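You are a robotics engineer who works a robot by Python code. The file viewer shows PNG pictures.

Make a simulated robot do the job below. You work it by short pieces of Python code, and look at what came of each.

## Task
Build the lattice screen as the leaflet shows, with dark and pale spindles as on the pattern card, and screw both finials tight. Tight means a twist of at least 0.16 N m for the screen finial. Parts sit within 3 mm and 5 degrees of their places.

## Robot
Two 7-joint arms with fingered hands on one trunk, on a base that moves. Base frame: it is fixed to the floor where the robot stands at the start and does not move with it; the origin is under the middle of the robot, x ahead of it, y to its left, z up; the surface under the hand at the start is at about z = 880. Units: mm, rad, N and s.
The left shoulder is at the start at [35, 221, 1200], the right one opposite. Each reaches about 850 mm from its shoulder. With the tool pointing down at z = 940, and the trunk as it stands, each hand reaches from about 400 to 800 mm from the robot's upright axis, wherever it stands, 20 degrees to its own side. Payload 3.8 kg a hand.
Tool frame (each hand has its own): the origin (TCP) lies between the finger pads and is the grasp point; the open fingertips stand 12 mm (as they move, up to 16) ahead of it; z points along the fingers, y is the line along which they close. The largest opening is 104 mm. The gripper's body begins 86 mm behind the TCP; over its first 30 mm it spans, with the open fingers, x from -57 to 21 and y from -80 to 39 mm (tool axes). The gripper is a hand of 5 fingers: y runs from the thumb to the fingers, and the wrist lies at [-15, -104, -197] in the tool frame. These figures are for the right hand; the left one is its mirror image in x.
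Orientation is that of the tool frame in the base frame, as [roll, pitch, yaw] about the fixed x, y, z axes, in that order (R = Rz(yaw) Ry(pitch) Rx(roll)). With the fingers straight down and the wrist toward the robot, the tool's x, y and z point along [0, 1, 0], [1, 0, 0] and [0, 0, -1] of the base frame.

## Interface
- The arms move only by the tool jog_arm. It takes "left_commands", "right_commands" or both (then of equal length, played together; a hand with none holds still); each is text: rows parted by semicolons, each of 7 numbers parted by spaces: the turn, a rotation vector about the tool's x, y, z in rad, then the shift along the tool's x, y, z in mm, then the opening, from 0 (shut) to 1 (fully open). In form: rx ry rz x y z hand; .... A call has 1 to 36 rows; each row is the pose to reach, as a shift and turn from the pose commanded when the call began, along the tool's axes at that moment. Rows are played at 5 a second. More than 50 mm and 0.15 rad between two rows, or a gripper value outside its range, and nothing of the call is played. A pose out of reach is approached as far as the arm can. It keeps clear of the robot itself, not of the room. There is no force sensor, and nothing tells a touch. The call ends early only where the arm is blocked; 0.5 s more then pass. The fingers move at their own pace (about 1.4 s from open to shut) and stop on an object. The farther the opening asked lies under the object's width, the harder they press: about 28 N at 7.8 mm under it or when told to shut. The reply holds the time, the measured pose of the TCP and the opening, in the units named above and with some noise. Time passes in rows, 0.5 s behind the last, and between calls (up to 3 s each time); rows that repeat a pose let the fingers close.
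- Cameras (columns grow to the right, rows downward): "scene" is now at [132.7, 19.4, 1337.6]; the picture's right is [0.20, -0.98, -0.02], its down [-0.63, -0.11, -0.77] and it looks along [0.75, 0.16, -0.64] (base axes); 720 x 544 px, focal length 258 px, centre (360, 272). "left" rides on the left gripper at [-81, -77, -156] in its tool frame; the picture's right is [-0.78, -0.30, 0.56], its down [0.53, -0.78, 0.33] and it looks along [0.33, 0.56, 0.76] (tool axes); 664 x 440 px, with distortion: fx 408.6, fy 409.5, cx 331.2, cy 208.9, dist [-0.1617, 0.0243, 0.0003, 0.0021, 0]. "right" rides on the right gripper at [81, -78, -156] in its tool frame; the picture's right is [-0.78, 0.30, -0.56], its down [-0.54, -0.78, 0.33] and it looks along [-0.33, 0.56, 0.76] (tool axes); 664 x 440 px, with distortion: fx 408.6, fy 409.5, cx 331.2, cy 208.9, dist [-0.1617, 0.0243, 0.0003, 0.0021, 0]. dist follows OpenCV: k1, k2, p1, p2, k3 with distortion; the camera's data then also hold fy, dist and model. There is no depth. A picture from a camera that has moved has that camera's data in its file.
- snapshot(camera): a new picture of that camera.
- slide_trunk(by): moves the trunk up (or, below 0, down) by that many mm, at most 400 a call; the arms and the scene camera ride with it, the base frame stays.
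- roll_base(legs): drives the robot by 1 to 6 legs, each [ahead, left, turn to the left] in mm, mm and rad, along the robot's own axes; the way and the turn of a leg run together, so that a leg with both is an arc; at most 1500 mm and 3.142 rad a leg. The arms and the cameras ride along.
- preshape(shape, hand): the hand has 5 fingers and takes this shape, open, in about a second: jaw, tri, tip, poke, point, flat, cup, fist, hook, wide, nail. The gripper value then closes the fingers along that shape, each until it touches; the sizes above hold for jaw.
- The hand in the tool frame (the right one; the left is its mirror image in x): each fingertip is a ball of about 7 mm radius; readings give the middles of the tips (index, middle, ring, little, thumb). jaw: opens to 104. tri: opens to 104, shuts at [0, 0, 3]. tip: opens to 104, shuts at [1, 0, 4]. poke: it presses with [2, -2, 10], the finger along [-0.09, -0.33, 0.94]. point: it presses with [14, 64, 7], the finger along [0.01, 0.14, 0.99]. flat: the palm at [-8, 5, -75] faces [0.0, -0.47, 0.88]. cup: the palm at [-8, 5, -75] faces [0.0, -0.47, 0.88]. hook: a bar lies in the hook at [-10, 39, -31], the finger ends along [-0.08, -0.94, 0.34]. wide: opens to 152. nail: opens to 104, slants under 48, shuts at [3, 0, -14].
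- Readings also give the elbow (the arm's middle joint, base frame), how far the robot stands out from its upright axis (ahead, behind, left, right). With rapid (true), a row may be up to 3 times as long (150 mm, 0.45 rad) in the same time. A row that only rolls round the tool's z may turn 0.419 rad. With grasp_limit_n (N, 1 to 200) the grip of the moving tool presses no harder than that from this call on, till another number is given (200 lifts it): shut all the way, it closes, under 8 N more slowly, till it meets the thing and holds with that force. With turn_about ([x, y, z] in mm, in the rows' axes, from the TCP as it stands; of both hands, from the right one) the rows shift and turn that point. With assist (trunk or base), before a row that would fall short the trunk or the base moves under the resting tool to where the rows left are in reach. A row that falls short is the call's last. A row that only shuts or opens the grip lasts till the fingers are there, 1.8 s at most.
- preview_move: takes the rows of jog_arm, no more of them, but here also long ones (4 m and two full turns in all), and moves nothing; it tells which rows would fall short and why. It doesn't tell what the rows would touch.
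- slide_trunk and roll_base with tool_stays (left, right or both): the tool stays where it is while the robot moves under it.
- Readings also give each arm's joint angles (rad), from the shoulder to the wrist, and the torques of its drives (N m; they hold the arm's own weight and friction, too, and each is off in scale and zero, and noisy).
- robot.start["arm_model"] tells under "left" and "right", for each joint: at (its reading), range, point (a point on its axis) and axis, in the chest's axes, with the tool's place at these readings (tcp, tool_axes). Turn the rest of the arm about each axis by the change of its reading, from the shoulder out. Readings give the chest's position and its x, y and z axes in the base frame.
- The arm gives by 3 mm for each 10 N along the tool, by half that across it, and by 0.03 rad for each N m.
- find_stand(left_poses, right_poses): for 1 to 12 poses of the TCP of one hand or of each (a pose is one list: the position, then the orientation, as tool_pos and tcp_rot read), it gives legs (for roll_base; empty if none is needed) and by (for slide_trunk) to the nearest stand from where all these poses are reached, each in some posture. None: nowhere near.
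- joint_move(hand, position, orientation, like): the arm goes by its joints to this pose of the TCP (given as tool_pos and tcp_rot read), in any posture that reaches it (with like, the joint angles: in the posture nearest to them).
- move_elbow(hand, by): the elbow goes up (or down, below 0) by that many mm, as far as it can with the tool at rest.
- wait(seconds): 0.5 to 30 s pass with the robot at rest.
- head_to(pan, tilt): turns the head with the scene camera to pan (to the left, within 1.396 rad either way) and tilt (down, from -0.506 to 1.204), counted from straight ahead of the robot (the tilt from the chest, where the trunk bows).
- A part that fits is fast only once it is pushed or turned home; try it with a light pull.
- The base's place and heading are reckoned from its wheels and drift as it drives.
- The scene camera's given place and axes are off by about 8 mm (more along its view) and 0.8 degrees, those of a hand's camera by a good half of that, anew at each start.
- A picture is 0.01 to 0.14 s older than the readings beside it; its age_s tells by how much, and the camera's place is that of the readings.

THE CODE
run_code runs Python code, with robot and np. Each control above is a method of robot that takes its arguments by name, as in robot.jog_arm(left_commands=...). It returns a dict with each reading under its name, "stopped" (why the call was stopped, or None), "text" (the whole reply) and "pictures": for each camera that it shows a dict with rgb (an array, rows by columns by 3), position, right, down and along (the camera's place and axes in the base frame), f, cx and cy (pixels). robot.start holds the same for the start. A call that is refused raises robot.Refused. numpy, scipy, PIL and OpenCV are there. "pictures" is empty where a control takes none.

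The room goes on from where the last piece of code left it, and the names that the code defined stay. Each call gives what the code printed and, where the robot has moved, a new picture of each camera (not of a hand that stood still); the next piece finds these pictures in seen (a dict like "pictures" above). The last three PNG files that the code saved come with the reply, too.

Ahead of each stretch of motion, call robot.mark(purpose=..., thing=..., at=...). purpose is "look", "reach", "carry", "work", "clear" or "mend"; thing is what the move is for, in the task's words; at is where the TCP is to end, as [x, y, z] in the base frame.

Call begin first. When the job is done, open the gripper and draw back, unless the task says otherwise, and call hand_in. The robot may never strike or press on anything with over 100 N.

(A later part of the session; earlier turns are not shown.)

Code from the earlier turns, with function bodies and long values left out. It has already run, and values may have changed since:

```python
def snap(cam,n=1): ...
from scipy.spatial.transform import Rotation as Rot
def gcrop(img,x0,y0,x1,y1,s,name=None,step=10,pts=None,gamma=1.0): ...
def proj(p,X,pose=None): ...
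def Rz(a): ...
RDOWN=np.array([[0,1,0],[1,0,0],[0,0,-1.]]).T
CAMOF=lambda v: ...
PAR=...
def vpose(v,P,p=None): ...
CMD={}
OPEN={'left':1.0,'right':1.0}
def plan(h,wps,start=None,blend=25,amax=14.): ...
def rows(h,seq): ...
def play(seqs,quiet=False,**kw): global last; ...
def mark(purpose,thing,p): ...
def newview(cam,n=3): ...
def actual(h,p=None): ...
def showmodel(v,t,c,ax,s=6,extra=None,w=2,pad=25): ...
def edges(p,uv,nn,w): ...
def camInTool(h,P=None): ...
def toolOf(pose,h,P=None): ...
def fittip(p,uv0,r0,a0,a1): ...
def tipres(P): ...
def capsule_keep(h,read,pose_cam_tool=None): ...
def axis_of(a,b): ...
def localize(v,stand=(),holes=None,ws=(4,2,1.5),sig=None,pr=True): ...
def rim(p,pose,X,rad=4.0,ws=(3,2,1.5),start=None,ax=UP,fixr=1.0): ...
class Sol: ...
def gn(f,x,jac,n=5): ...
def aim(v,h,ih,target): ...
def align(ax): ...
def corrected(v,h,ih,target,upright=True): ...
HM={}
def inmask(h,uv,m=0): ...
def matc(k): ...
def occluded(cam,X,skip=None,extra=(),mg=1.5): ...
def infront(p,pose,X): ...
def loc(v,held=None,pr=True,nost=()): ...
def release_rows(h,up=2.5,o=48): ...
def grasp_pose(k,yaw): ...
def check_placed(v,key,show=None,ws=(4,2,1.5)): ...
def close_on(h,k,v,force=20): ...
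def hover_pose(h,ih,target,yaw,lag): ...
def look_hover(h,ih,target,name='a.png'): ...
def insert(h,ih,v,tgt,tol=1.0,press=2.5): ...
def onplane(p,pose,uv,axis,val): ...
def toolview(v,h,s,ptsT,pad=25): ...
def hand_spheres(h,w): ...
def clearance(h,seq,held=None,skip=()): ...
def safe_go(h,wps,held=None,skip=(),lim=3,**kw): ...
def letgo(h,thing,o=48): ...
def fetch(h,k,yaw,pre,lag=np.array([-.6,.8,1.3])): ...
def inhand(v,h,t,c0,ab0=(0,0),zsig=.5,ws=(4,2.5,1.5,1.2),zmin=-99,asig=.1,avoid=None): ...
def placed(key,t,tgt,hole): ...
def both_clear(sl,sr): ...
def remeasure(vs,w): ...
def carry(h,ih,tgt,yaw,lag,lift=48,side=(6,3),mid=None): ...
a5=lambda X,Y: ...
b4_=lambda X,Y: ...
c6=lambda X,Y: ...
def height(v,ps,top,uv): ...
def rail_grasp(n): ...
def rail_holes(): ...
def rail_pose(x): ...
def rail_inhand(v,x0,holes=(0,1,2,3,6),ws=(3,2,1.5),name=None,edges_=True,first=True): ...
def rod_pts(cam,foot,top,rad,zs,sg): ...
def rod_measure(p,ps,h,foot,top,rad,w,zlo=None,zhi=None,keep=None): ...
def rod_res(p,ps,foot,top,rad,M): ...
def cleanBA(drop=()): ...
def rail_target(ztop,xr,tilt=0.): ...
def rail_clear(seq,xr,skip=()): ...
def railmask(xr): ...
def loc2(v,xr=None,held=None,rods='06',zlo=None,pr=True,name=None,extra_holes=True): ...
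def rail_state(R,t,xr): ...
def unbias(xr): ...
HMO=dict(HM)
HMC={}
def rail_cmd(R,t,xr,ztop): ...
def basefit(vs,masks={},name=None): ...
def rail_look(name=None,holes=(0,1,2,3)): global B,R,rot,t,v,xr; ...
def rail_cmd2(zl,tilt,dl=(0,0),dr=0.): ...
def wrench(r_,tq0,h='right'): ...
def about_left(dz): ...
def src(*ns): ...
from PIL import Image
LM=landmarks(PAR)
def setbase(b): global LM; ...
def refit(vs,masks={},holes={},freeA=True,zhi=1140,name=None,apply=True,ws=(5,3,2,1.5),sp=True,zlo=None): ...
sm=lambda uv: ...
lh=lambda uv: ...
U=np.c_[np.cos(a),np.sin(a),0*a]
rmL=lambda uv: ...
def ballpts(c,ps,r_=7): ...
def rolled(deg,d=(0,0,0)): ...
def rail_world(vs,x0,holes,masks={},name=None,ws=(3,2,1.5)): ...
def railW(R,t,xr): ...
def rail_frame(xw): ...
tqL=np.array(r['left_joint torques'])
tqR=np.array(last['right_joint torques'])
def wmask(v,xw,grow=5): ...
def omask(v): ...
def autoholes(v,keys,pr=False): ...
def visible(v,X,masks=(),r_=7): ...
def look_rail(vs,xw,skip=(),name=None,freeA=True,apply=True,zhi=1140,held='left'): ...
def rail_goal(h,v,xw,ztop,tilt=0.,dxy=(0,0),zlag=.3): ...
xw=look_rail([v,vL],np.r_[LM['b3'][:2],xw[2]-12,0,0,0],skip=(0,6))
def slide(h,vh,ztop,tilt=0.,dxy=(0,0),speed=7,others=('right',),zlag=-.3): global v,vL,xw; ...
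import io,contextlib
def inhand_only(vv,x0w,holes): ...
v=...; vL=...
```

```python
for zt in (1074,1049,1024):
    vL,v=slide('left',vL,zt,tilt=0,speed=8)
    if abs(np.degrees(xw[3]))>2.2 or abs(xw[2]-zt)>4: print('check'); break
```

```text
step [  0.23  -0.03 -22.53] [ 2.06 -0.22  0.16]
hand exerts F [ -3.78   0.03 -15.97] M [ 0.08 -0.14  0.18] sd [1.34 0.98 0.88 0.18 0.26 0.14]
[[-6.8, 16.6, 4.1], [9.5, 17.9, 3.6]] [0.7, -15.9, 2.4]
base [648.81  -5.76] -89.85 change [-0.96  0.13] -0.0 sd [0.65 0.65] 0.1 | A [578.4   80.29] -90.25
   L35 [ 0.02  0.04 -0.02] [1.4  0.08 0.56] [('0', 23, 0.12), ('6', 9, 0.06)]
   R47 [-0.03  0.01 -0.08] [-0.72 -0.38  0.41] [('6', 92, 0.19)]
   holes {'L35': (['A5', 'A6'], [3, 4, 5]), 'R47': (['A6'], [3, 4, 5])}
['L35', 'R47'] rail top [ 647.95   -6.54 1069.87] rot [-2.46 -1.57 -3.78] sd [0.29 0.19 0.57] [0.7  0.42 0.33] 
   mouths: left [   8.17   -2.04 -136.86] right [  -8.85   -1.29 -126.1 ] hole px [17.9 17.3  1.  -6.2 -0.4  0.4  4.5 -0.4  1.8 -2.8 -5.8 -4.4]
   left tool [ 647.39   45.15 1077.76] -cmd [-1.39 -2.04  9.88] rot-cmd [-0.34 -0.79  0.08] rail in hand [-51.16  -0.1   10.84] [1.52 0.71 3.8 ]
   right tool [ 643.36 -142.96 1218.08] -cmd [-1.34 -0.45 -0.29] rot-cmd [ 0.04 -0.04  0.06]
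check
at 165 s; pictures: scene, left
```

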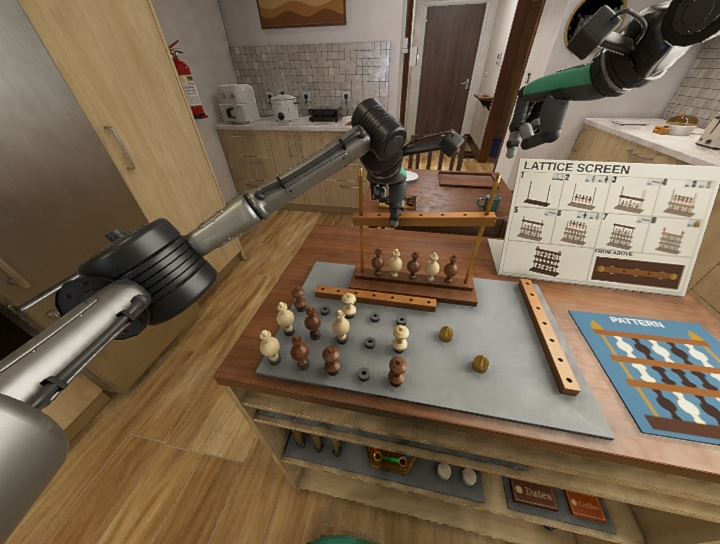

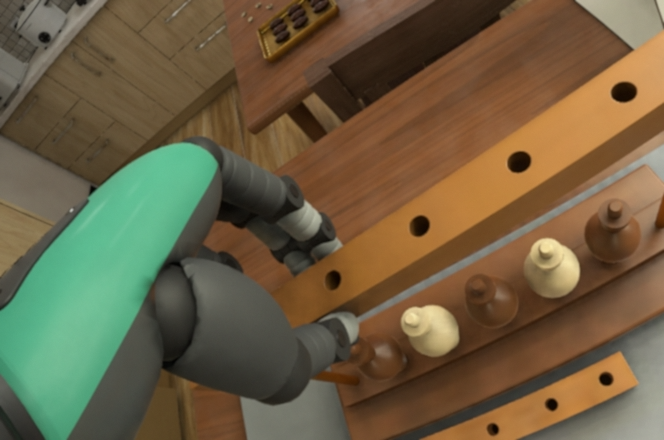

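```python
for vv in (vL,v): PAR['v'+vv]=np.zeros(6)
xw=look_rail([vL,v],np.r_[649.3,-6,1090,np.radians([-3.4,0,0])],skip=(0,6),name=('a.png',))
xw=look_rail([vL,v],xw,skip=(0,6),name=('a.png',))
Rr,tr=rail_frame(xw); R0b=Rz(PAR['b'][2]+np.pi/2)@RDOWN
for tl_ in (25,32):
    RE=Rot.from_euler('x',tl_,degrees=True).as_matrix()@R0b; ge=tr+Rr@np.array([-126,-1.,7.]); print(ge)
    sr=plan('right',[([646,-185,1195],None,None,25),(ge+[0,-42,42],RE,44,36),(ge,None,None,16)],start=(CMD['right'][0],CMD['right'][1],1.))
    print(len(sr)); clearance('right',sr); both_clear([(CMD['left'][1],CMD['left'][0],.2)],sr)
    print(robot.preview_move(right_commands=rows('right',sr+[(np.r_[ge[:2],z_],RE,.2) for z_ in (1050,1000)]))['text'][:200])
```

```text
base [648.87  -5.52] -89.85 change [0.06 0.24] 0.0 sd [0.66 0.66] 0.1 | A [577.16  80.58] -89.68
   L35 [ 0.02  0.03 -0.01] [1.37 0.24 0.84] [('0', 23, 0.12), ('6', 9, 0.05)]
   R47 [-0.   -0.   -0.02] [-0.61 -0.23  0.37] [('6', 94, 0.22)]
   holes {'L35': (['A5', 'A6'], [3, 4, 5]), 'R47': (['A6'], [3, 4, 5])}
['L35', 'R47'] rail top [ 648.16   -5.62 1090.34] rot [-4.65 -0.6   0.06] sd [0.18 0.06 0.36] [0.34 0.17 0.17] 
   mouths: left [  -0.57   -2.15 -121.35] right [  -0.42   -1.3  -100.59] hole px [-0.4 -0.1 -0.4 -0.4 -0.1 -0.9 -0.6  1.2 -0.8  0.8 -0.8  0.8]
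   left tool [ 647.44   45.36 1077.52] -cmd [-1.34 -1.83  9.63] rot-cmd [-0.33 -0.8   0.08] rail in hand [-51.63   1.14  -9.85] [ 2.39 -1.39 -0.12]
   right tool [ 643.34 -143.03 1218.08] -cmd [-1.36 -0.52 -0.29] rot-cmd [ 0.1  -0.04  0.05]
base [648.75  -5.54] -89.8 change [-0.12 -0.02] 0.05 sd [0.68 0.64] 0.1 | A [577.1   80.35] -89.69
   L35 [0.02 0.03 0.03] [-0.39 -0.79 -1.51] [('0', 25, 0.11), ('6', 10, 0.04)]
   R47 [ 0.01 -0.02 -0.05] [-0.67 -0.04  0.47] [('6', 94, 0.26)]
   holes {'L35': (['A5', 'A6'], [3, 4, 5]), 'R47': (['A6'], [3, 4, 5])}
['L35', 'R47'] rail top [ 648.55   -5.62 1092.15] rot [-4.73 -0.26 -0.27] sd [0.15 0.06 0.27] [0.24 0.2  0.13] 
   mouths: left [   0.53   -2.17 -119.71] right [ -0.74  -1.3  -98.61] hole px [ 0.7 -0.2  0.2  0.3 -0.   0.5  0.6 -0.7  0.4 -0.9  0.3 -0.6]
   left tool [ 647.32   45.59 1080.64] -cmd [-1.46 -1.61 12.75] rot-cmd [-0.3  -0.79  0.05] rail in hand [-51.78   1.61  -8.53] [ 2.73 -1.49  0.11]
   right tool [ 643.34 -143.07 1217.89] -cmd [-1.36 -0.56 -0.48] rot-cmd [ 0.09 -0.05  0.09]
[ 647.4  -131.77 1095.56]
14
clear [('b6', 13.8), ('other hand', 39.6), ((0, 5), 96.9), ((0, 4), 117.1)]
hands apart [101. 106. 110. 107. 103. 100.  97.  96.  95.  89.  77.  62.  47.  40.]
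every row is in reach
right fingertips at the last pose, as now bent (base frame): [[753.0, -32.0, 998.0], [761.0, -61.0, 1039.0], [764.0, -80.0, 1039.0], [767.0, -93.0, 1040.0], [755.0, -47.0, 1040.0
[ 647.4  -131.77 1095.56]
14
clear [('b6', 16.7), ('other hand', 60.3), ((0, 5), 95.9), ((0, 4), 118.1)]
hands apart [101. 107. 111. 110. 109. 109. 110. 112. 114. 110.  98.  83.  69.  60.]
every row is in reach
right fingertips at the last pose, as now bent (base frame): [[753.0, -31.0, 999.0], [762.0, -65.0, 1036.0], [765.0, -84.0, 1034.0], [768.0, -97.0, 1032.0], [757.0, -51.0, 1038.0
at 165 s; pictures: scene, a.png
```

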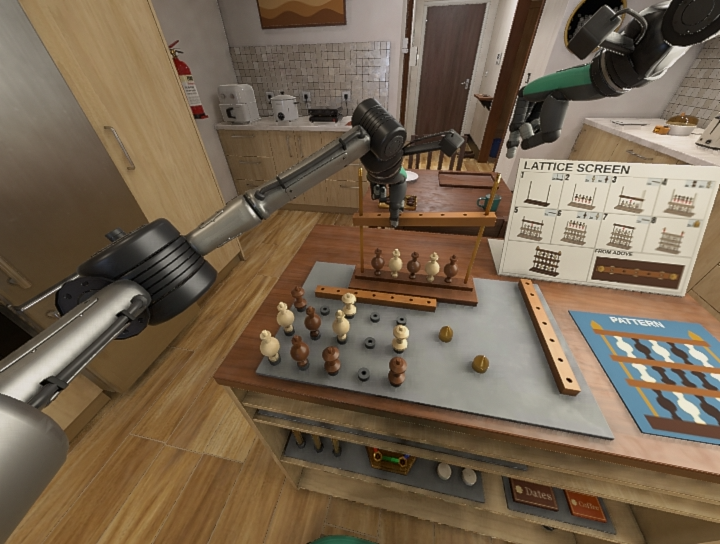

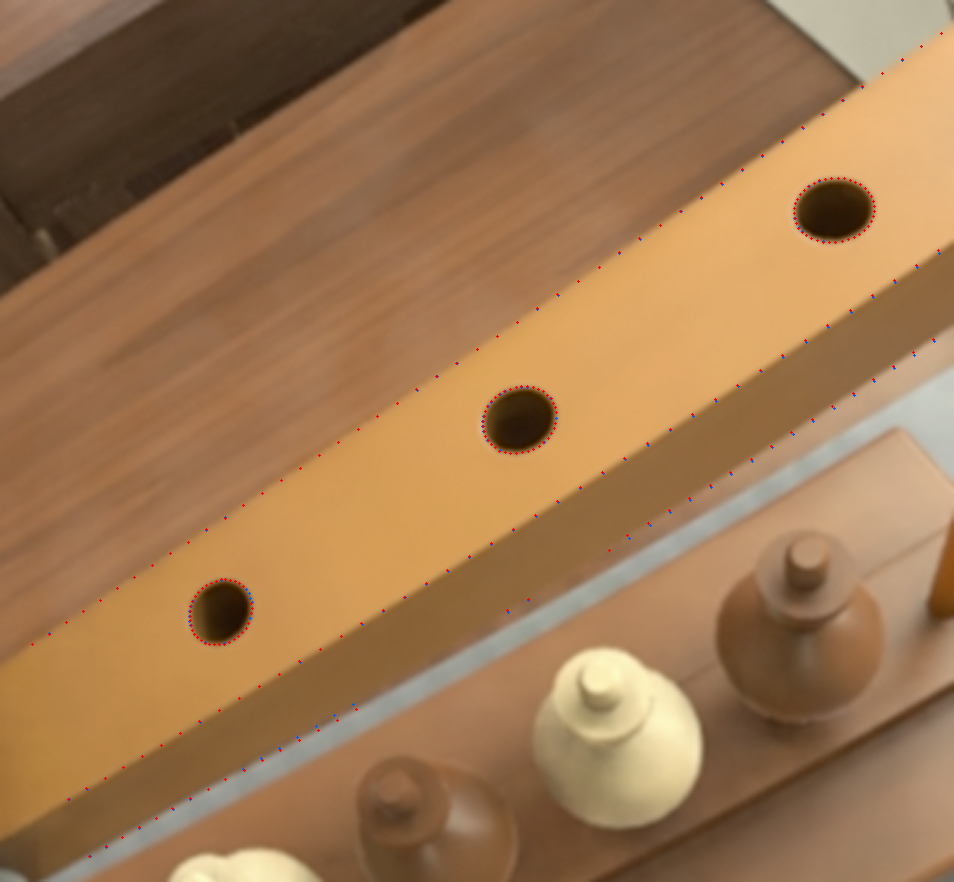

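```python
RE=Rot.from_euler('x',30,degrees=True).as_matrix()@R0b; ge=np.array([648.0,-131.8,1095.5])
mark('mend','first rail',ge)
last=robot.preshape(shape='tri',hand='right'); OPEN['right']=1.
sr=plan('right',[([646,-185,1195],None,None,25),(ge+[0,-42,42],RE,44,36),(ge,None,None,16)])
Rl,tl=CMD['left']
r=play({'right':sr,'left':[(tl+[0,0,d],Rl,0) for d in (3,6,9,10.5)]}); tqR=np.array(r['right_joint torques']); wrench(r,tqL,'left')
HM['right']=HMO['right']|HMC['right']
v=newview('right',3); vL=newview('left',3); sv=newview('scene',4)
xw=look_rail([v,vL,sv],xw,skip=(0,6),name=('a.png','b.png','c.png'))
```

```text
right at [ 645.86 -131.81 1094.2 ] err [-2.14 -0.01 -1.3 ] rot [0.08 0.33 0.11] w 41.1 q [ 1.75  0.78 -1.55  1.4  -1.54  0.86 -2.34]
left at [ 648.63   45.9  1079.2 ] err [-0.15 -1.29  0.82] rot [-0.39 -0.03  0.2 ] w 17.3 q [ 1.47  0.35 -1.08  1.33  0.8  -1.44  0.85]
hand exerts F [-2.3   2.35 -2.08] M [-0.06  0.08 -0.07] sd [1.34 0.97 0.89 0.19 0.26 0.14]
base [648.58  -5.66] -89.76 change [-0.17 -0.12] 0.04 sd [0.41 0.32] 0.08 | A [577.56  80.3 ] -89.96
   R48 [-0.09 -0.03 -0.07] [-0.3   0.76  0.03] [('0', 23, 0.22)]
   L36 [-0.   -0.02  0.07] [-1.1   0.47 -1.12] [('0', 25, 0.25), ('6', 8, 0.05)]
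   S15 [0.07 0.01 0.04] [-0.24 -0.34  0.29] [('0', 112, 0.36), ('6', 93, 0.28)]
   holes {'R48': (['A2', 'A3', 'A4', 'A5', 'A6'], [3, 4, 5]), 'L36': (['A5', 'A6'], [3, 4, 5]), 'S15': (['A0', 'A1', 'A3', 'A4', 'A5', 'A6', 'C0', 'C2', 'C3', 'C4', 'C5', 'C6', 'C1'], [])}
['R48', 'L36', 'S15'] rail top [ 648.72   -5.47 1091.86] rot [-4.48 -0.27 -0.13] sd [0.06 0.05 0.09] [0.09 0.16 0.05] 
   mouths: left [   0.56   -1.77 -119.45] right [ -0.08  -0.99 -99.46] hole px [-0.  -1.2 -0.2 -1.1 -0.1 -0.6  1.6 -0.6  0.8  0.1 -0.2  0.9]
   right tool [ 647.42 -131.38 1093.12] -cmd [-0.58  0.42 -2.38] rot-cmd [0.05 0.3  0.16]
   left tool [ 647.66   46.64 1081.36] -cmd [-1.13 -0.55  2.98] rot-cmd [-0.24 -0.15  0.18] rail in hand [-52.62   1.16  -7.55] [ 2.09 -1.31  0.11]
at 170 s; pictures: scene, right, a.png, b.png, c.png
```

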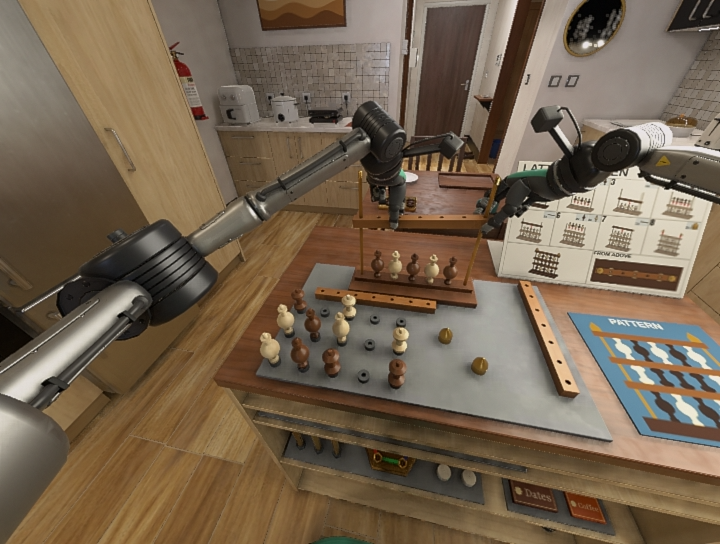

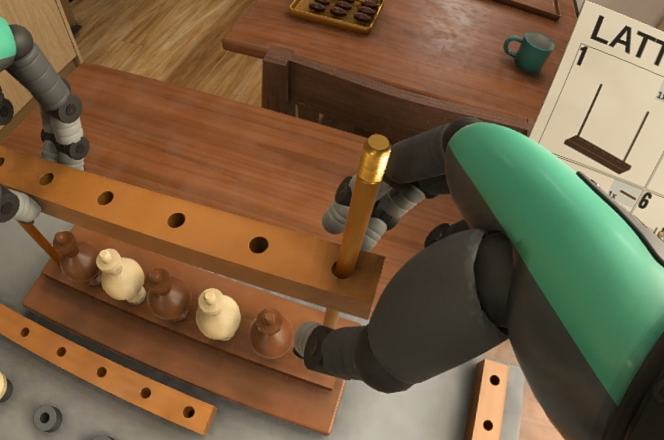

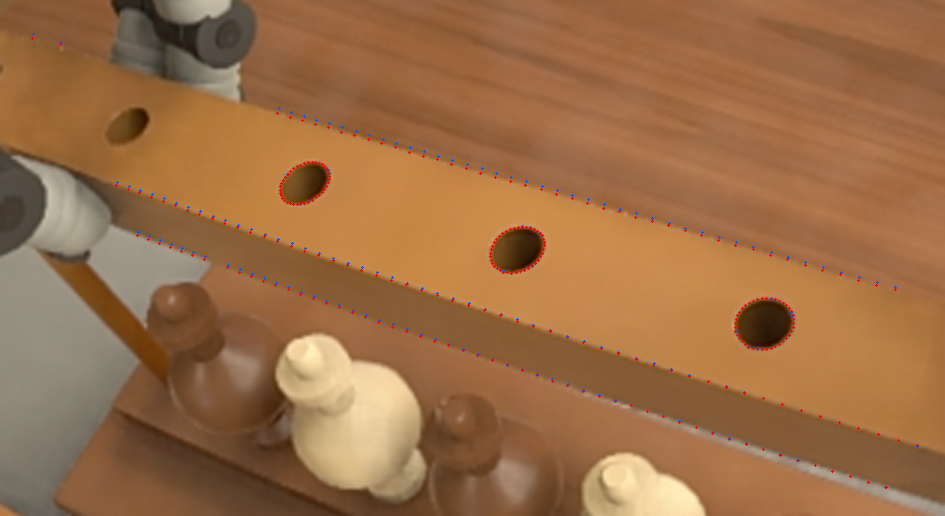

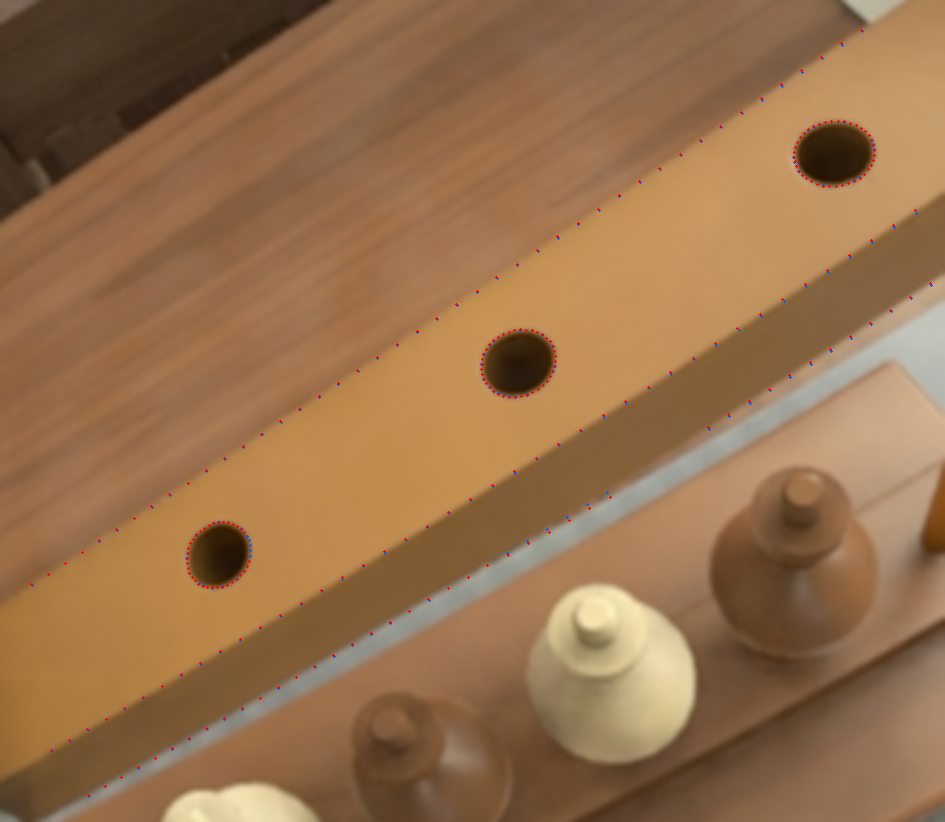

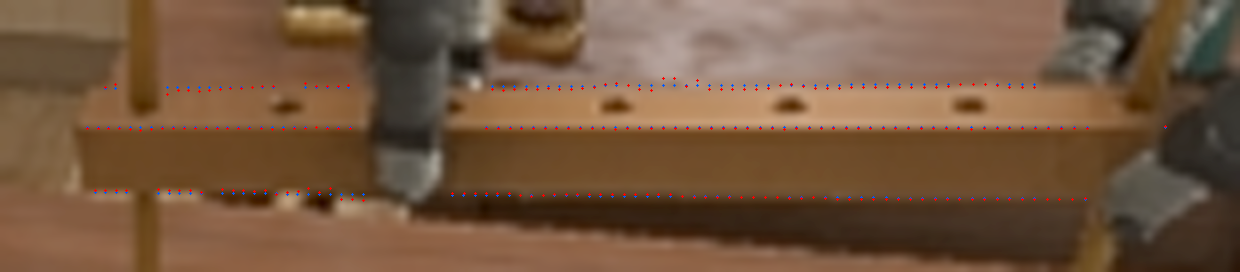

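```python
Rc,tc=CMD['right']; Rl,tl=CMD['left']; tc=tc+[0,0,1.5]
r=play({'right':[(tc,Rc,34/104),(tc,Rc,0)]},quiet=True); print(r['right_fingertips'],r['right_grip_width'])
Qx=lambda d:Rot.from_euler('x',d,degrees=True).as_matrix()
r=play({'right':[(tc+[0,-.04*d,-d],Qx(d*.25)@Rc,0) for d in (2.5,5.5,8.5,11,13)],'left':[(tl+[0,-.04*d,0],Qx(d*.2)@Rl,0) for d in (2.5,5.5,8.5,11,13)]}); wrench(r,tqR); wrench(r,tqL,'left'); print(r['right_fingertips'])
HM['right']=HMC['right']
v=newview('right',3); vL=newview('left',3); sv=newview('scene',4)
ok=r['right_tool_pos'][2]<1088
xw=look_rail([v,vL,sv],np.r_[648.7,-6,1088,np.radians([-.5,0,0])] if ok else xw,skip=(0,6),name=('a.png',))
```

```text
[[7.7, 18.0, 3.5], [-8.8, 18.0, 3.9], [-24.9, -7.0, -60.0], [-36.0, -8.6, -66.1], [-0.3, -15.1, 3.0]] 18.7
right at [ 647.56 -132.14 1092.8 ] err [-0.44  0.18  8.8 ] rot [ 0.16 -0.87  0.37] w 19.0 q [ 1.72  0.8  -1.52  1.4  -1.51  0.81 -2.37]
left at [ 648.44   45.97 1079.4 ] err [-0.34 -0.7   1.02] rot [-0.35 -0.14  0.26] w 17.2 q [ 1.49  0.33 -1.1   1.3   0.78 -1.45  0.84]
hand exerts F [  5.39   0.18 -17.96] M [ 0.46 -0.1   0.05] sd [1.58 0.98 0.81 0.19 0.23 0.2 ]
hand exerts F [-3.96  2.28 -0.26] M [0.08 0.13 0.02] sd [1.33 0.97 0.89 0.18 0.26 0.14]
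[[7.9, 16.1, 2.3], [-10.7, 17.1, 3.1], [-24.4, -5.0, -64.7], [-37.2, -6.5, -69.7], [1.1, -15.3, 2.7]]
base [648.5  -5.8] -89.74 change [-0.07 -0.14] 0.02 sd [0.32 0.23] 0.09 | A [577.73  80.25] -89.97
   R49 [-0.07 -0.04 -0.09] [-0.55  0.5  -0.21] [('0', 28, 0.09), ('6', 34, 0.25)]
   L37 [-0.17 -0.04 -0.08] [-0.02  0.94 -0.93] [('0', 23, 0.11)]
   S16 [0.17 0.   0.36] [-0.08 -1.82 -0.74] [('0', 112, 0.4), ('6', 94, 0.3)]
   holes {'R49': (['A2', 'A3', 'A4', 'A5', 'A6', 'C0'], [3, 4, 5]), 'L37': (['A4', 'A5', 'A6'], [3, 4, 5]), 'S16': (['A0', 'A1', 'A3', 'A4', 'A5', 'A6', 'C0', 'C2', 'C3', 'C4', 'C5', 'C6', 'C1'], [])}
['R49', 'L37', 'S16'] rail top [ 648.4    -5.58 1091.25] rot [-4.75 -0.22  0.03] sd [0.06 0.04 0.12] [0.11 0.13 0.06] 
   mouths: left [  -0.06   -1.88 -120.65] right [  0.01  -1.   -99.46] hole px [ 0.3  0.1  0.1  0.   0.1 -0.  -0.  -0.2 -0.3 -0.1 -0.4 -0.3]
   right tool [ 648.41 -131.57 1093.72] -cmd [0.41 0.75 9.72] rot-cmd [ 0.09 -0.75  0.32]
   left tool [ 647.42   46.2  1079.74] -cmd [-1.36 -0.47  1.35] rot-cmd [-0.36 -0.13  0.33] rail in hand [-51.92   1.05 -10.85] [ 2.12 -4.06  0.03]
at 173 s; pictures: scene, right, a.png
```

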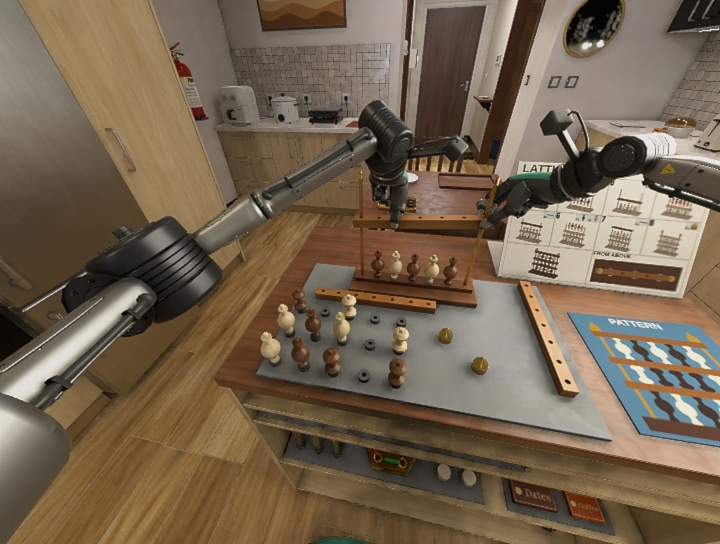

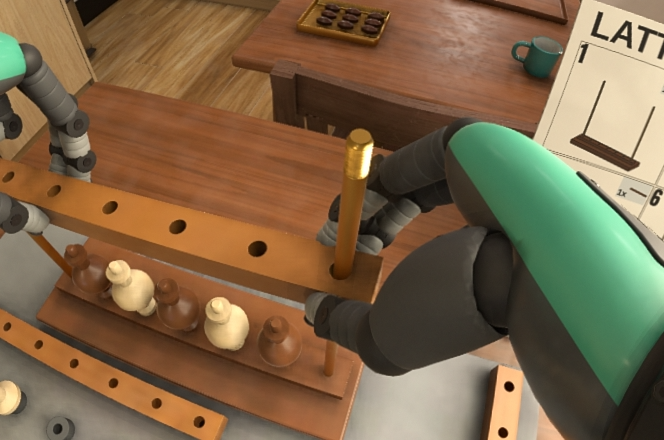

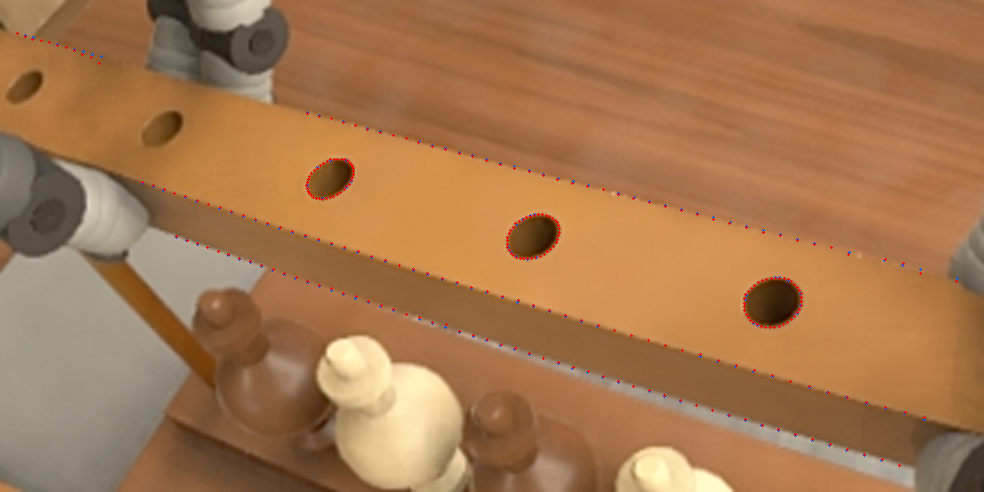

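```python
p=snap('right',8); ps=vpose(v,PAR); Rr,tr=rail_frame(xw); H6=tr+Rr@rail_holes()[6]
z=np.arange(1100,1125,1.); X,N=rod_pts(ps[1],LM['b6'],LM['t6'],4,np.r_[z,z],np.r_[z*0+1,z*0-1])
c1=gcrop(p['rgb'],318,245,366,290,18,step=0,gamma=.7); c2=gcrop(p['rgb'],318,245,366,290,18,step=0,gamma=.7,pts=proj(p,np.r_[X,H6+4.75*U[::2]@Rr.T],ps))
Image.fromarray(np.concatenate([c1,c2],1)).save('a.png'); print(ps[1],H6)
gcrop(p['rgb'],290,115,440,390,5,'b.png',step=0,gamma=.7);
```

```text
[ 566.63 -148.63 1262.53] [ 649.01 -133.06 1101.85]
at 173 s; pictures: a.png, b.png
```

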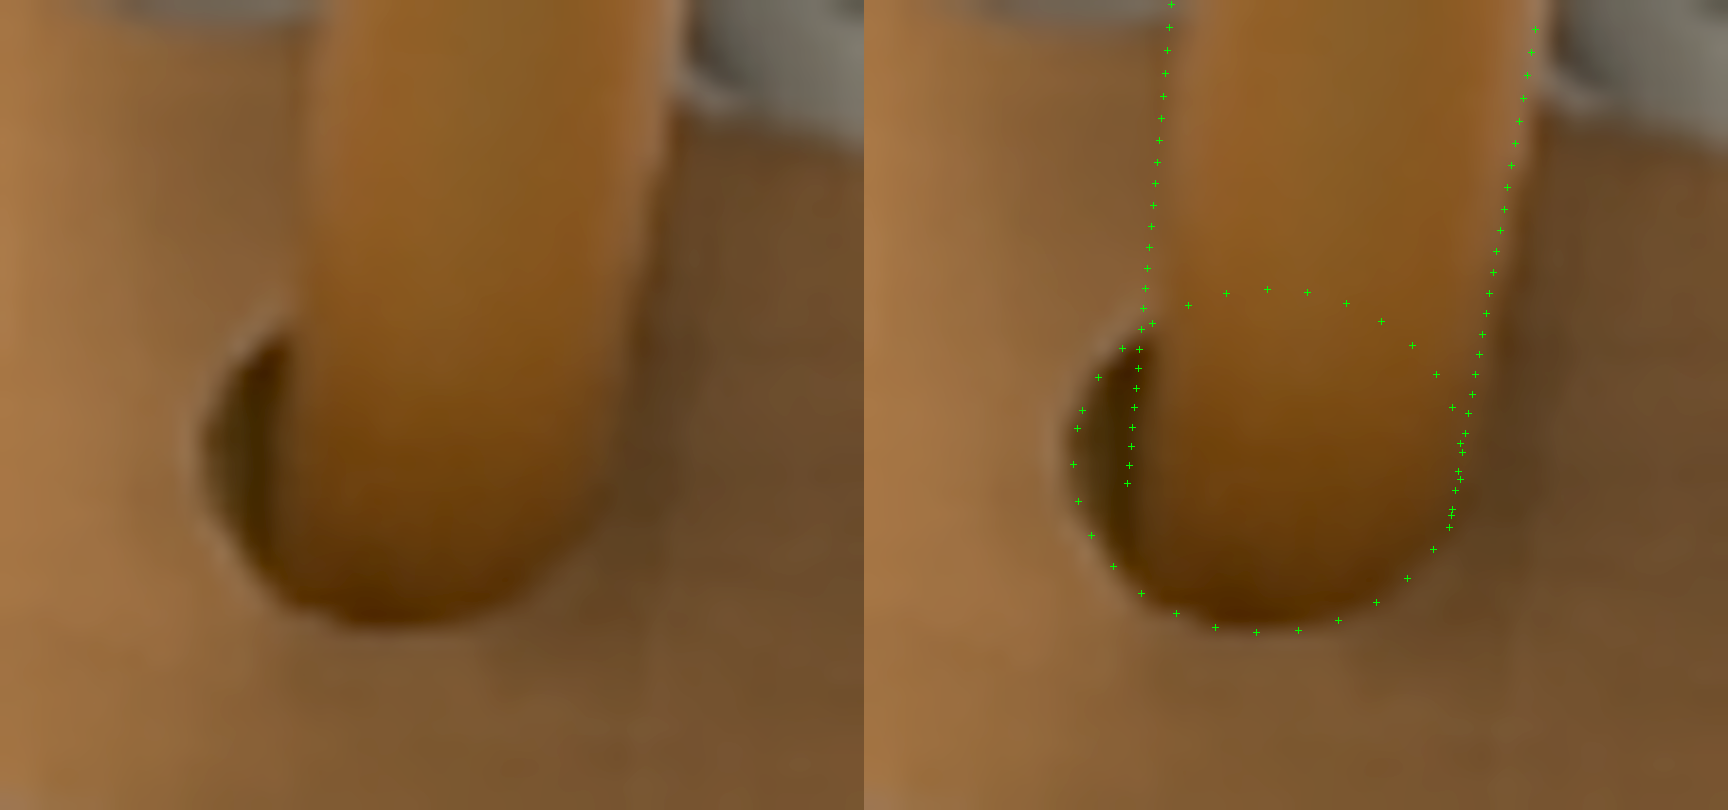

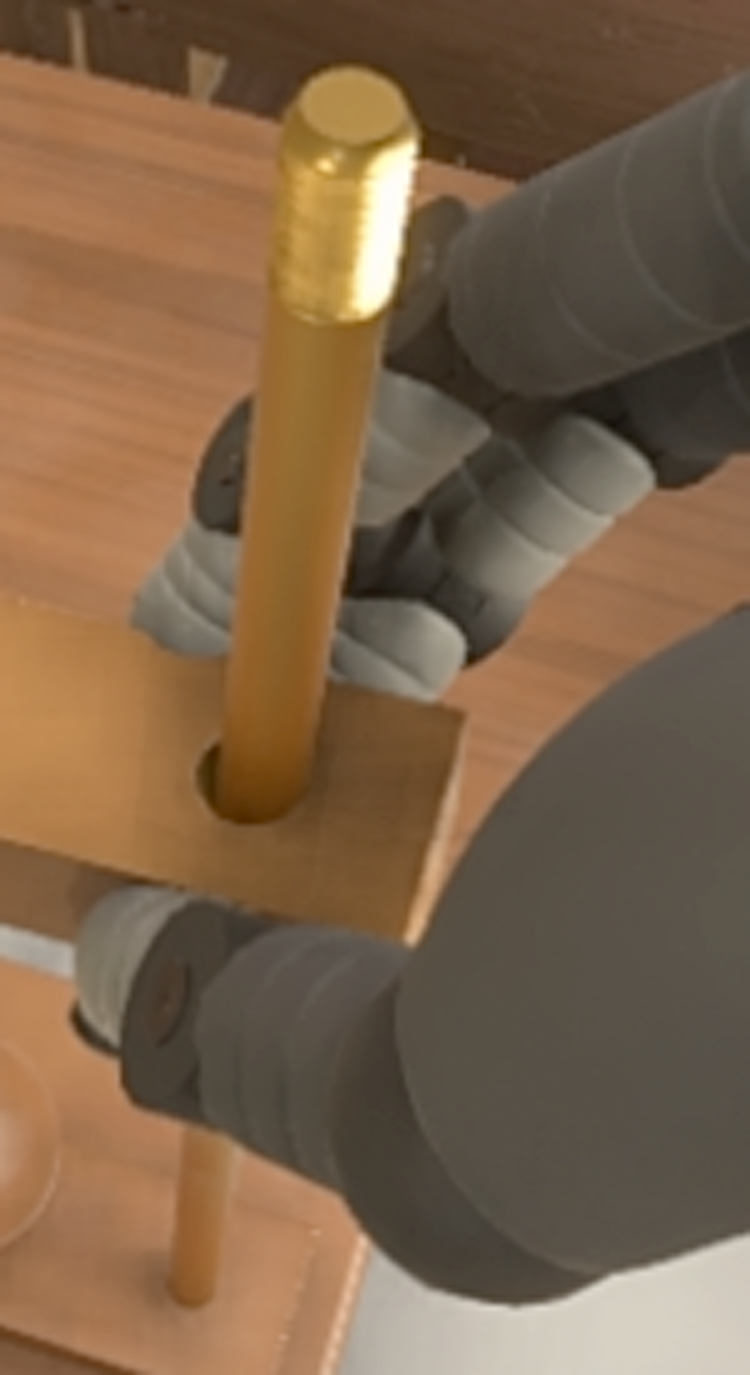

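```python
Rc,tc=CMD['right']; Rl,tl=CMD['left']; TR3=(Rc,tc,Rl,tl)
Qy=lambda d:Rot.from_euler('y',d,degrees=True).as_matrix()
def rock(deg,dz,dy=0,fr=.7):
    Rc,tc,Rl,tl=TR3; pl=tl+Rl@np.array([0,1,3.]); pr=tc+Rc@np.array([0,1,3.])
    return (pl+Qy(deg)@(tl-pl)+[0,dy,0],Qy(deg)@Rl,0),(pr+Qy(deg*fr)@(tc-pr)+[0,dy,-dz],Qy(deg*fr)@Rc,0)
W_=[rock(a_,d,y) for a_,d,y in ((1.5,1,-.3),(3,2,-.6),(4.5,2.5,-1),(6,3,-1))]
r=play({'left':[w[0] for w in W_],'right':[w[1] for w in W_]}); wrench(r,tqR); wrench(r,tqL,'left'); print(r['right_fingertips'])
v=newview('right',3); vL=newview('left',3)
ok=r['right_tool_pos'][2]<1086
xw=look_rail([v,vL],np.r_[648.7,-6,1087,np.radians([-.5,3,0])] if ok else xw,skip=(0,6),name=('a.png',))
```

```text
left at [ 649.     45.76 1079.4 ] err [-0.1   0.09  0.91] rot [-0.13 -0.57  0.06] w 16.6 q [ 1.52  0.27 -1.09  1.17  0.84 -1.5   0.77]
right at [ 647.4  -132.83 1093.2 ] err [-0.79  0.49 12.13] rot [ 0.66 -0.92  0.29] w 18.4 q [ 1.71  0.76 -1.51  1.32 -1.44  0.88 -2.41]
hand exerts F [  4.89   0.91 -20.04] M [ 0.49 -0.1   0.07] sd [1.52 0.94 0.82 0.19 0.23 0.19]
hand exerts F [-7.82  0.96  0.27] M [ 0.02  0.01 -0.01] sd [1.32 0.94 0.92 0.19 0.27 0.12]
[[7.9, 16.1, 2.3], [-7.6, 16.9, 3.1], [-26.0, -3.6, -64.5], [-37.2, -6.5, -69.7], [0.9, -16.1, 2.7]]
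base [649.32  -6.02] -89.84 change [ 0.81 -0.22] -0.09 sd [0.18 0.23] 0.07 | A [578.87  79.72] -90.12
   R50 [0.   0.02 0.1 ] [-0.07  0.61  1.29] [('0', 24, 0.08), ('6', 7, 0.25)]
   L38 [ 0.05 -0.04  0.04] [-0.78 -0.28  0.3 ] [('6', 11, 0.08)]
   holes {'R50': (['A1', 'A2', 'A3', 'A4', 'A5', 'A6', 'C1'], [3, 4, 5]), 'L38': (['A3', 'A4', 'A5', 'A6'], [3, 4, 5])}
['R50', 'L38'] rail top [ 649.36   -5.97 1090.5 ] rot [-4.47  0.58  0.03] sd [0.06 0.04 0.14] [0.14 0.14 0.06] 
   mouths: left [  -0.27   -1.9  -120.79] right [  -0.04   -1.12 -100.84] hole px [ 0.2 -0.2  0.1 -0.2  0.1 -0.2  0.2 -0.1  0.1  0.1 -0.3  0.2]
   right tool [ 649.26 -132.92 1091.55] -cmd [ 1.08  0.4  10.49] rot-cmd [ 0.55 -1.04  0.26]
   left tool [ 649.09   45.75 1078.93] -cmd [-0.01  0.07  0.45] rot-cmd [-0.13 -0.71  0.16] rail in hand [-51.81  -0.56 -11.13] [-2.5  -4.01  0.17]
at 174 s; pictures: scene, right, left, a.png
```

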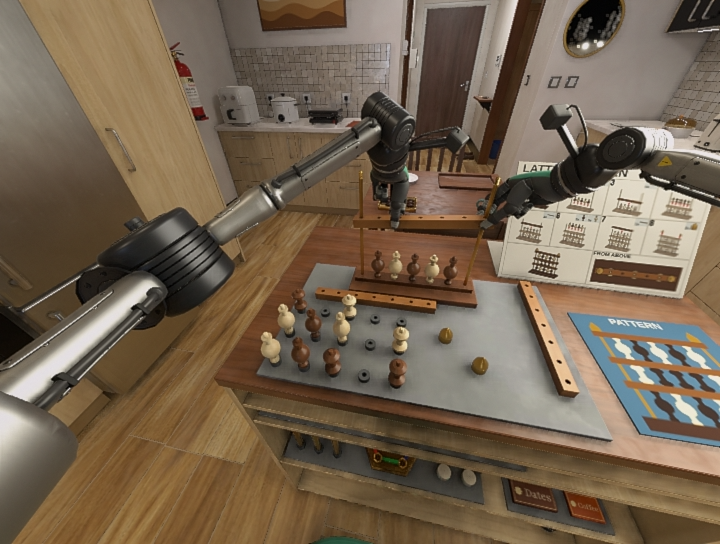

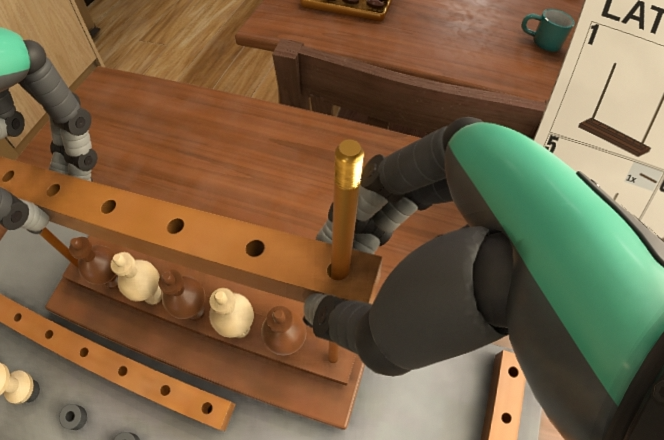

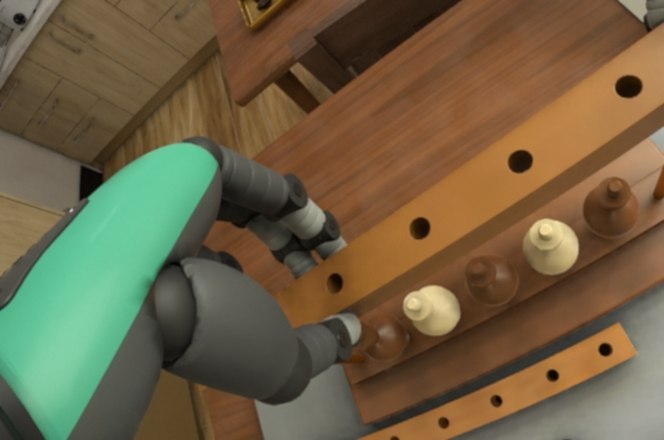

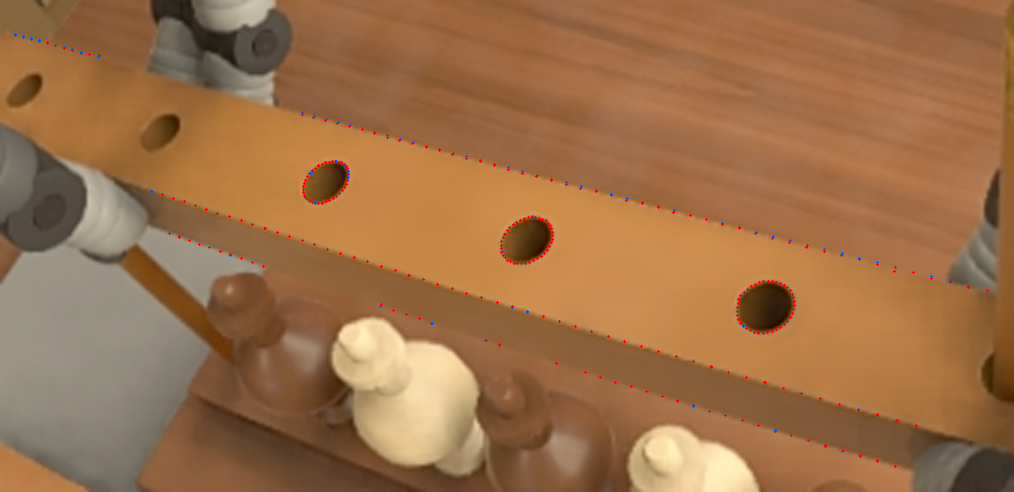

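```python
W_=[rock(a_,d,y) for a_,d,y in ((4.5,4.5,-1),(3,6,-1.3),(1.5,7.2,-1.5),(.5,8,-1.5))]
r=play({'left':[w[0] for w in W_],'right':[w[1] for w in W_]}); wrench(r,tqR); wrench(r,tqL,'left'); print(r['right_fingertips'])
v=newview('right',3); vL=newview('left',3)
ok=r['right_tool_pos'][2]<1084
xw=look_rail([v,vL],np.r_[648.7,-6,1085,np.radians([0,0,0])] if ok else xw,skip=(0,6),name=('a.png',),held='right')
```

```text
left at [ 648.28   45.82 1079.3 ] err [-0.53  0.65  0.91] rot [-0.18  0.1   0.48] w 16.6 q [ 1.49  0.32 -1.1   1.29  0.78 -1.47  0.83]
right at [ 648.61 -133.3  1087.9 ] err [ 0.6   0.52 11.89] rot [ 0.5  -0.6  -0.14] w 18.4 q [ 1.7   0.8  -1.52  1.39 -1.51  0.81 -2.37]
hand exerts F [  4.06   1.05 -22.08] M [ 0.58 -0.35  0.08] sd [1.58 0.98 0.81 0.19 0.23 0.2 ]
hand exerts F [-6.64  1.13  0.37] M [-0.05 -0.03  0.02] sd [1.32 0.97 0.89 0.19 0.26 0.13]
[[7.9, 16.1, 2.3], [-7.2, 16.2, 3.2], [-26.0, -3.6, -64.5], [-37.2, -6.5, -69.7], [2.3, -16.7, 2.7]]
base [649.44  -6.32] -89.88 change [ 0.13 -0.3 ] -0.04 sd [0.63 0.62] 0.09 | A [579.31  79.54] -90.16
   R51 [-0.    0.01 -0.03] [0.33 0.58 0.09] [('0', 26, 0.05), ('6', 29, 0.34)]
   L39 [-0.01 -0.03  0.04] [-0.75 -0.11 -0.06] [('0', 16, 0.11)]
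   holes {'R51': (['A2', 'A3', 'A4', 'A5', 'A6'], [3, 4, 5]), 'L39': (['A4', 'A5', 'A6'], [3, 4, 5])}
['R51', 'L39'] rail top [ 648.98   -6.17 1090.72] rot [-4.44 -0.49  0.22] sd [0.07 0.04 0.14] [0.14 0.15 0.07] 
   mouths: left [  -0.74   -1.78 -120.49] right [   0.15   -1.01 -100.69] hole px [-0.1  0.5 -0.2  0.5 -0.1  0.6  0.  -0.4 -0.2 -0.4 -0.6 -0.3]
   right tool [ 649.54 -133.7  1087.97] -cmd [ 1.52  0.12 11.96] rot-cmd [ 0.4  -0.65 -0.15] rail in hand [107.68  -0.51  68.36] [  0.04 -38.09  -0.35]
   left tool [ 648.3    45.54 1079.01] -cmd [-0.51  0.36  0.62] rot-cmd [-0.1  -0.05  0.42]
at 175 s; pictures: scene, right, left, a.png
```

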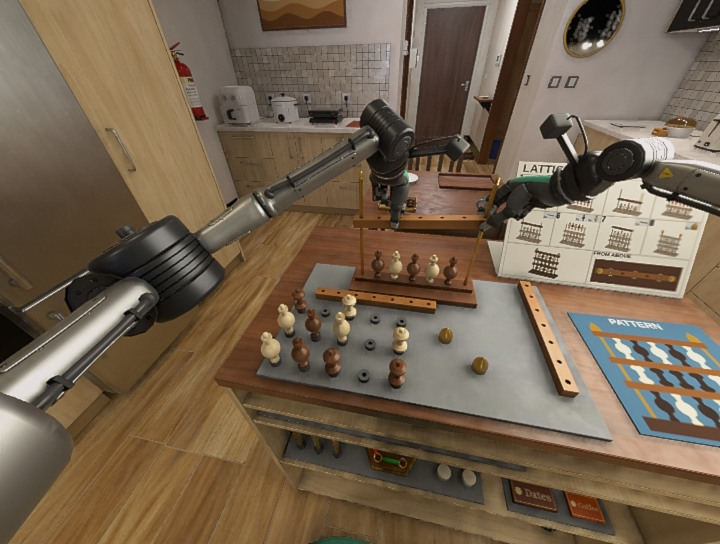

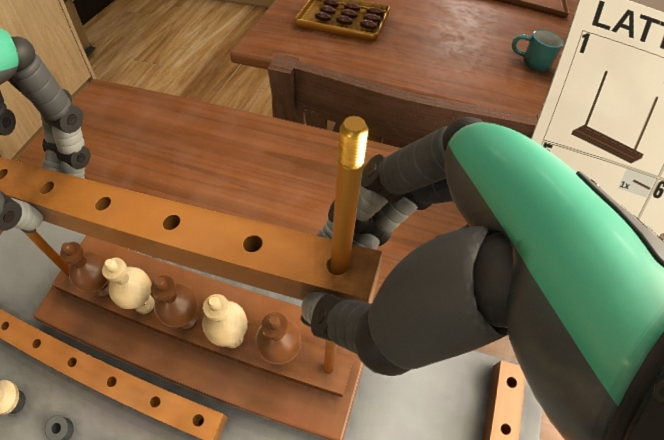

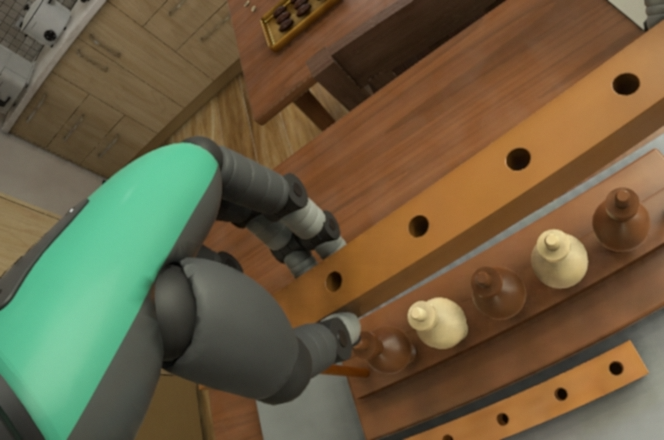

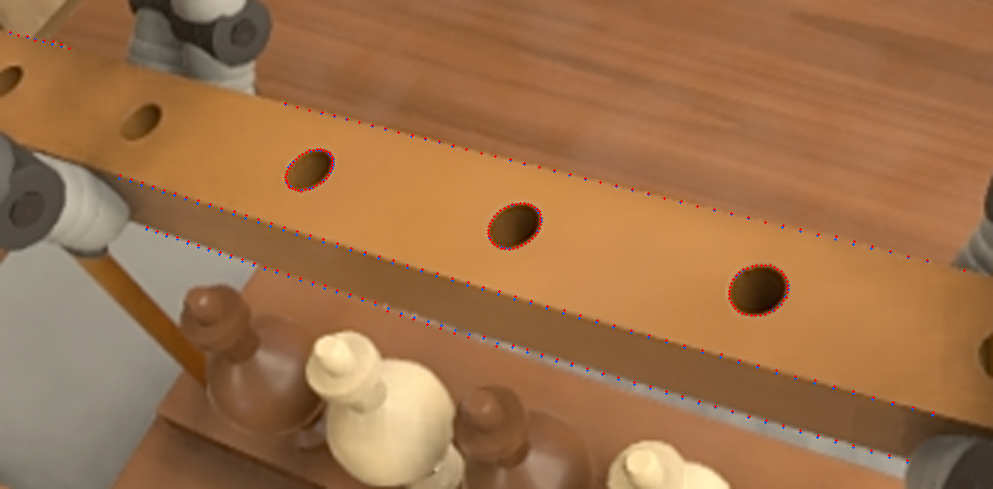

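```python
Rc,tc=CMD['right']; Rl,tl=CMD['left']; TR4=(Rc,tc,Rl,tl)
us=(.3,.55,.8,1)
r=play({'left':[(tl+np.array([0,-7.5,-8.])*u,Rl,0) for u in us],'right':[(tc+np.array([0,-4,0.])*u,Rc,0) for u in us]}); wrench(r,tqR); wrench(r,tqL,'left'); print(r['right_fingertips'],r['left_fingertips'])
v=newview('right',3); vL=newview('left',3)
ok=r['right_tool_pos'][2]<1081
xw=look_rail([v,vL],np.r_[648.7,-8,1080,np.radians([-3,0,0])] if ok else xw,skip=(0,6),name=('a.png',),held='left')
```

```text
left at [ 648.27   44.97 1078.8 ] err [-0.54  7.3   8.41] rot [-0.18 -0.13  0.83] w 16.9 q [ 1.49  0.3  -1.1   1.27  0.77 -1.47  0.84]
right at [ 648.72 -134.41 1089.3 ] err [ 0.7   3.41 13.29] rot [ 0.38 -0.65 -0.06] w 18.4 q [ 1.7   0.8  -1.52  1.39 -1.5   0.81 -2.38]
hand exerts F [  0.74  -0.38 -19.2 ] M [ 0.59 -0.16  0.03] sd [1.58 0.97 0.81 0.19 0.23 0.2 ]
hand exerts F [ -0.74  -9.2  -11.71] M [ 0.11 -0.01  0.08] sd [1.33 0.97 0.89 0.19 0.26 0.13]
[[7.9, 16.1, 2.3], [-7.2, 16.2, 3.2], [-26.0, -3.6, -64.5], [-37.2, -6.5, -69.7], [2.0, -15.5, 2.2]] [[-8.8, 16.3, 4.8], [9.4, 16.8, 3.7], [24.9, -4.2, -66.3], [36.9, -5.4, -71.4], [1.9, -16.5, 2.3]]
base [648.37  -6.51] -89.89 change [-1.08 -0.19] -0.01 sd [0.68 0.64] 0.09 | A [578.09  79.68] -90.16
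   R52 [-0.06  0.02 -0.02] [-0.63  1.16  0.47] [('0', 28, 0.07), ('6', 28, 0.31)]
   L40 [ 0.04 -0.01 -0.03] [-0.4  -1.34 -0.22] [('0', 16, 0.07)]
   holes {'R52': (['A2', 'A3', 'A4', 'A5', 'A6'], [3, 4, 5]), 'L40': (['A4', 'A5', 'A6'], [3, 4, 5])}
['R52', 'L40'] rail top [ 648.34   -6.56 1091.54] rot [-4.46  0.85 -0.01] sd [0.07 0.04 0.14] [0.14 0.17 0.07] 
   mouths: left [  -0.38   -2.   -119.73] right [ -0.28  -1.22 -99.82] hole px [ 0.  -1.1 -0.1 -1.1 -0.1 -1.1  0.5 -0.1  0.4  0.2  0.1  0.7]
   right tool [ 647.74 -134.27 1087.57] -cmd [-0.28  3.55 11.57] rot-cmd [ 0.37 -0.72 -0.12]
   left tool [ 647.93   43.64 1079.24] -cmd [-0.88  5.97  8.85] rot-cmd [-0.08 -0.08  0.84] rail in hand [-50.29  -0.02 -11.93] [ 2.66 -4.05  0.74]
at 176 s; pictures: scene, a.png
```

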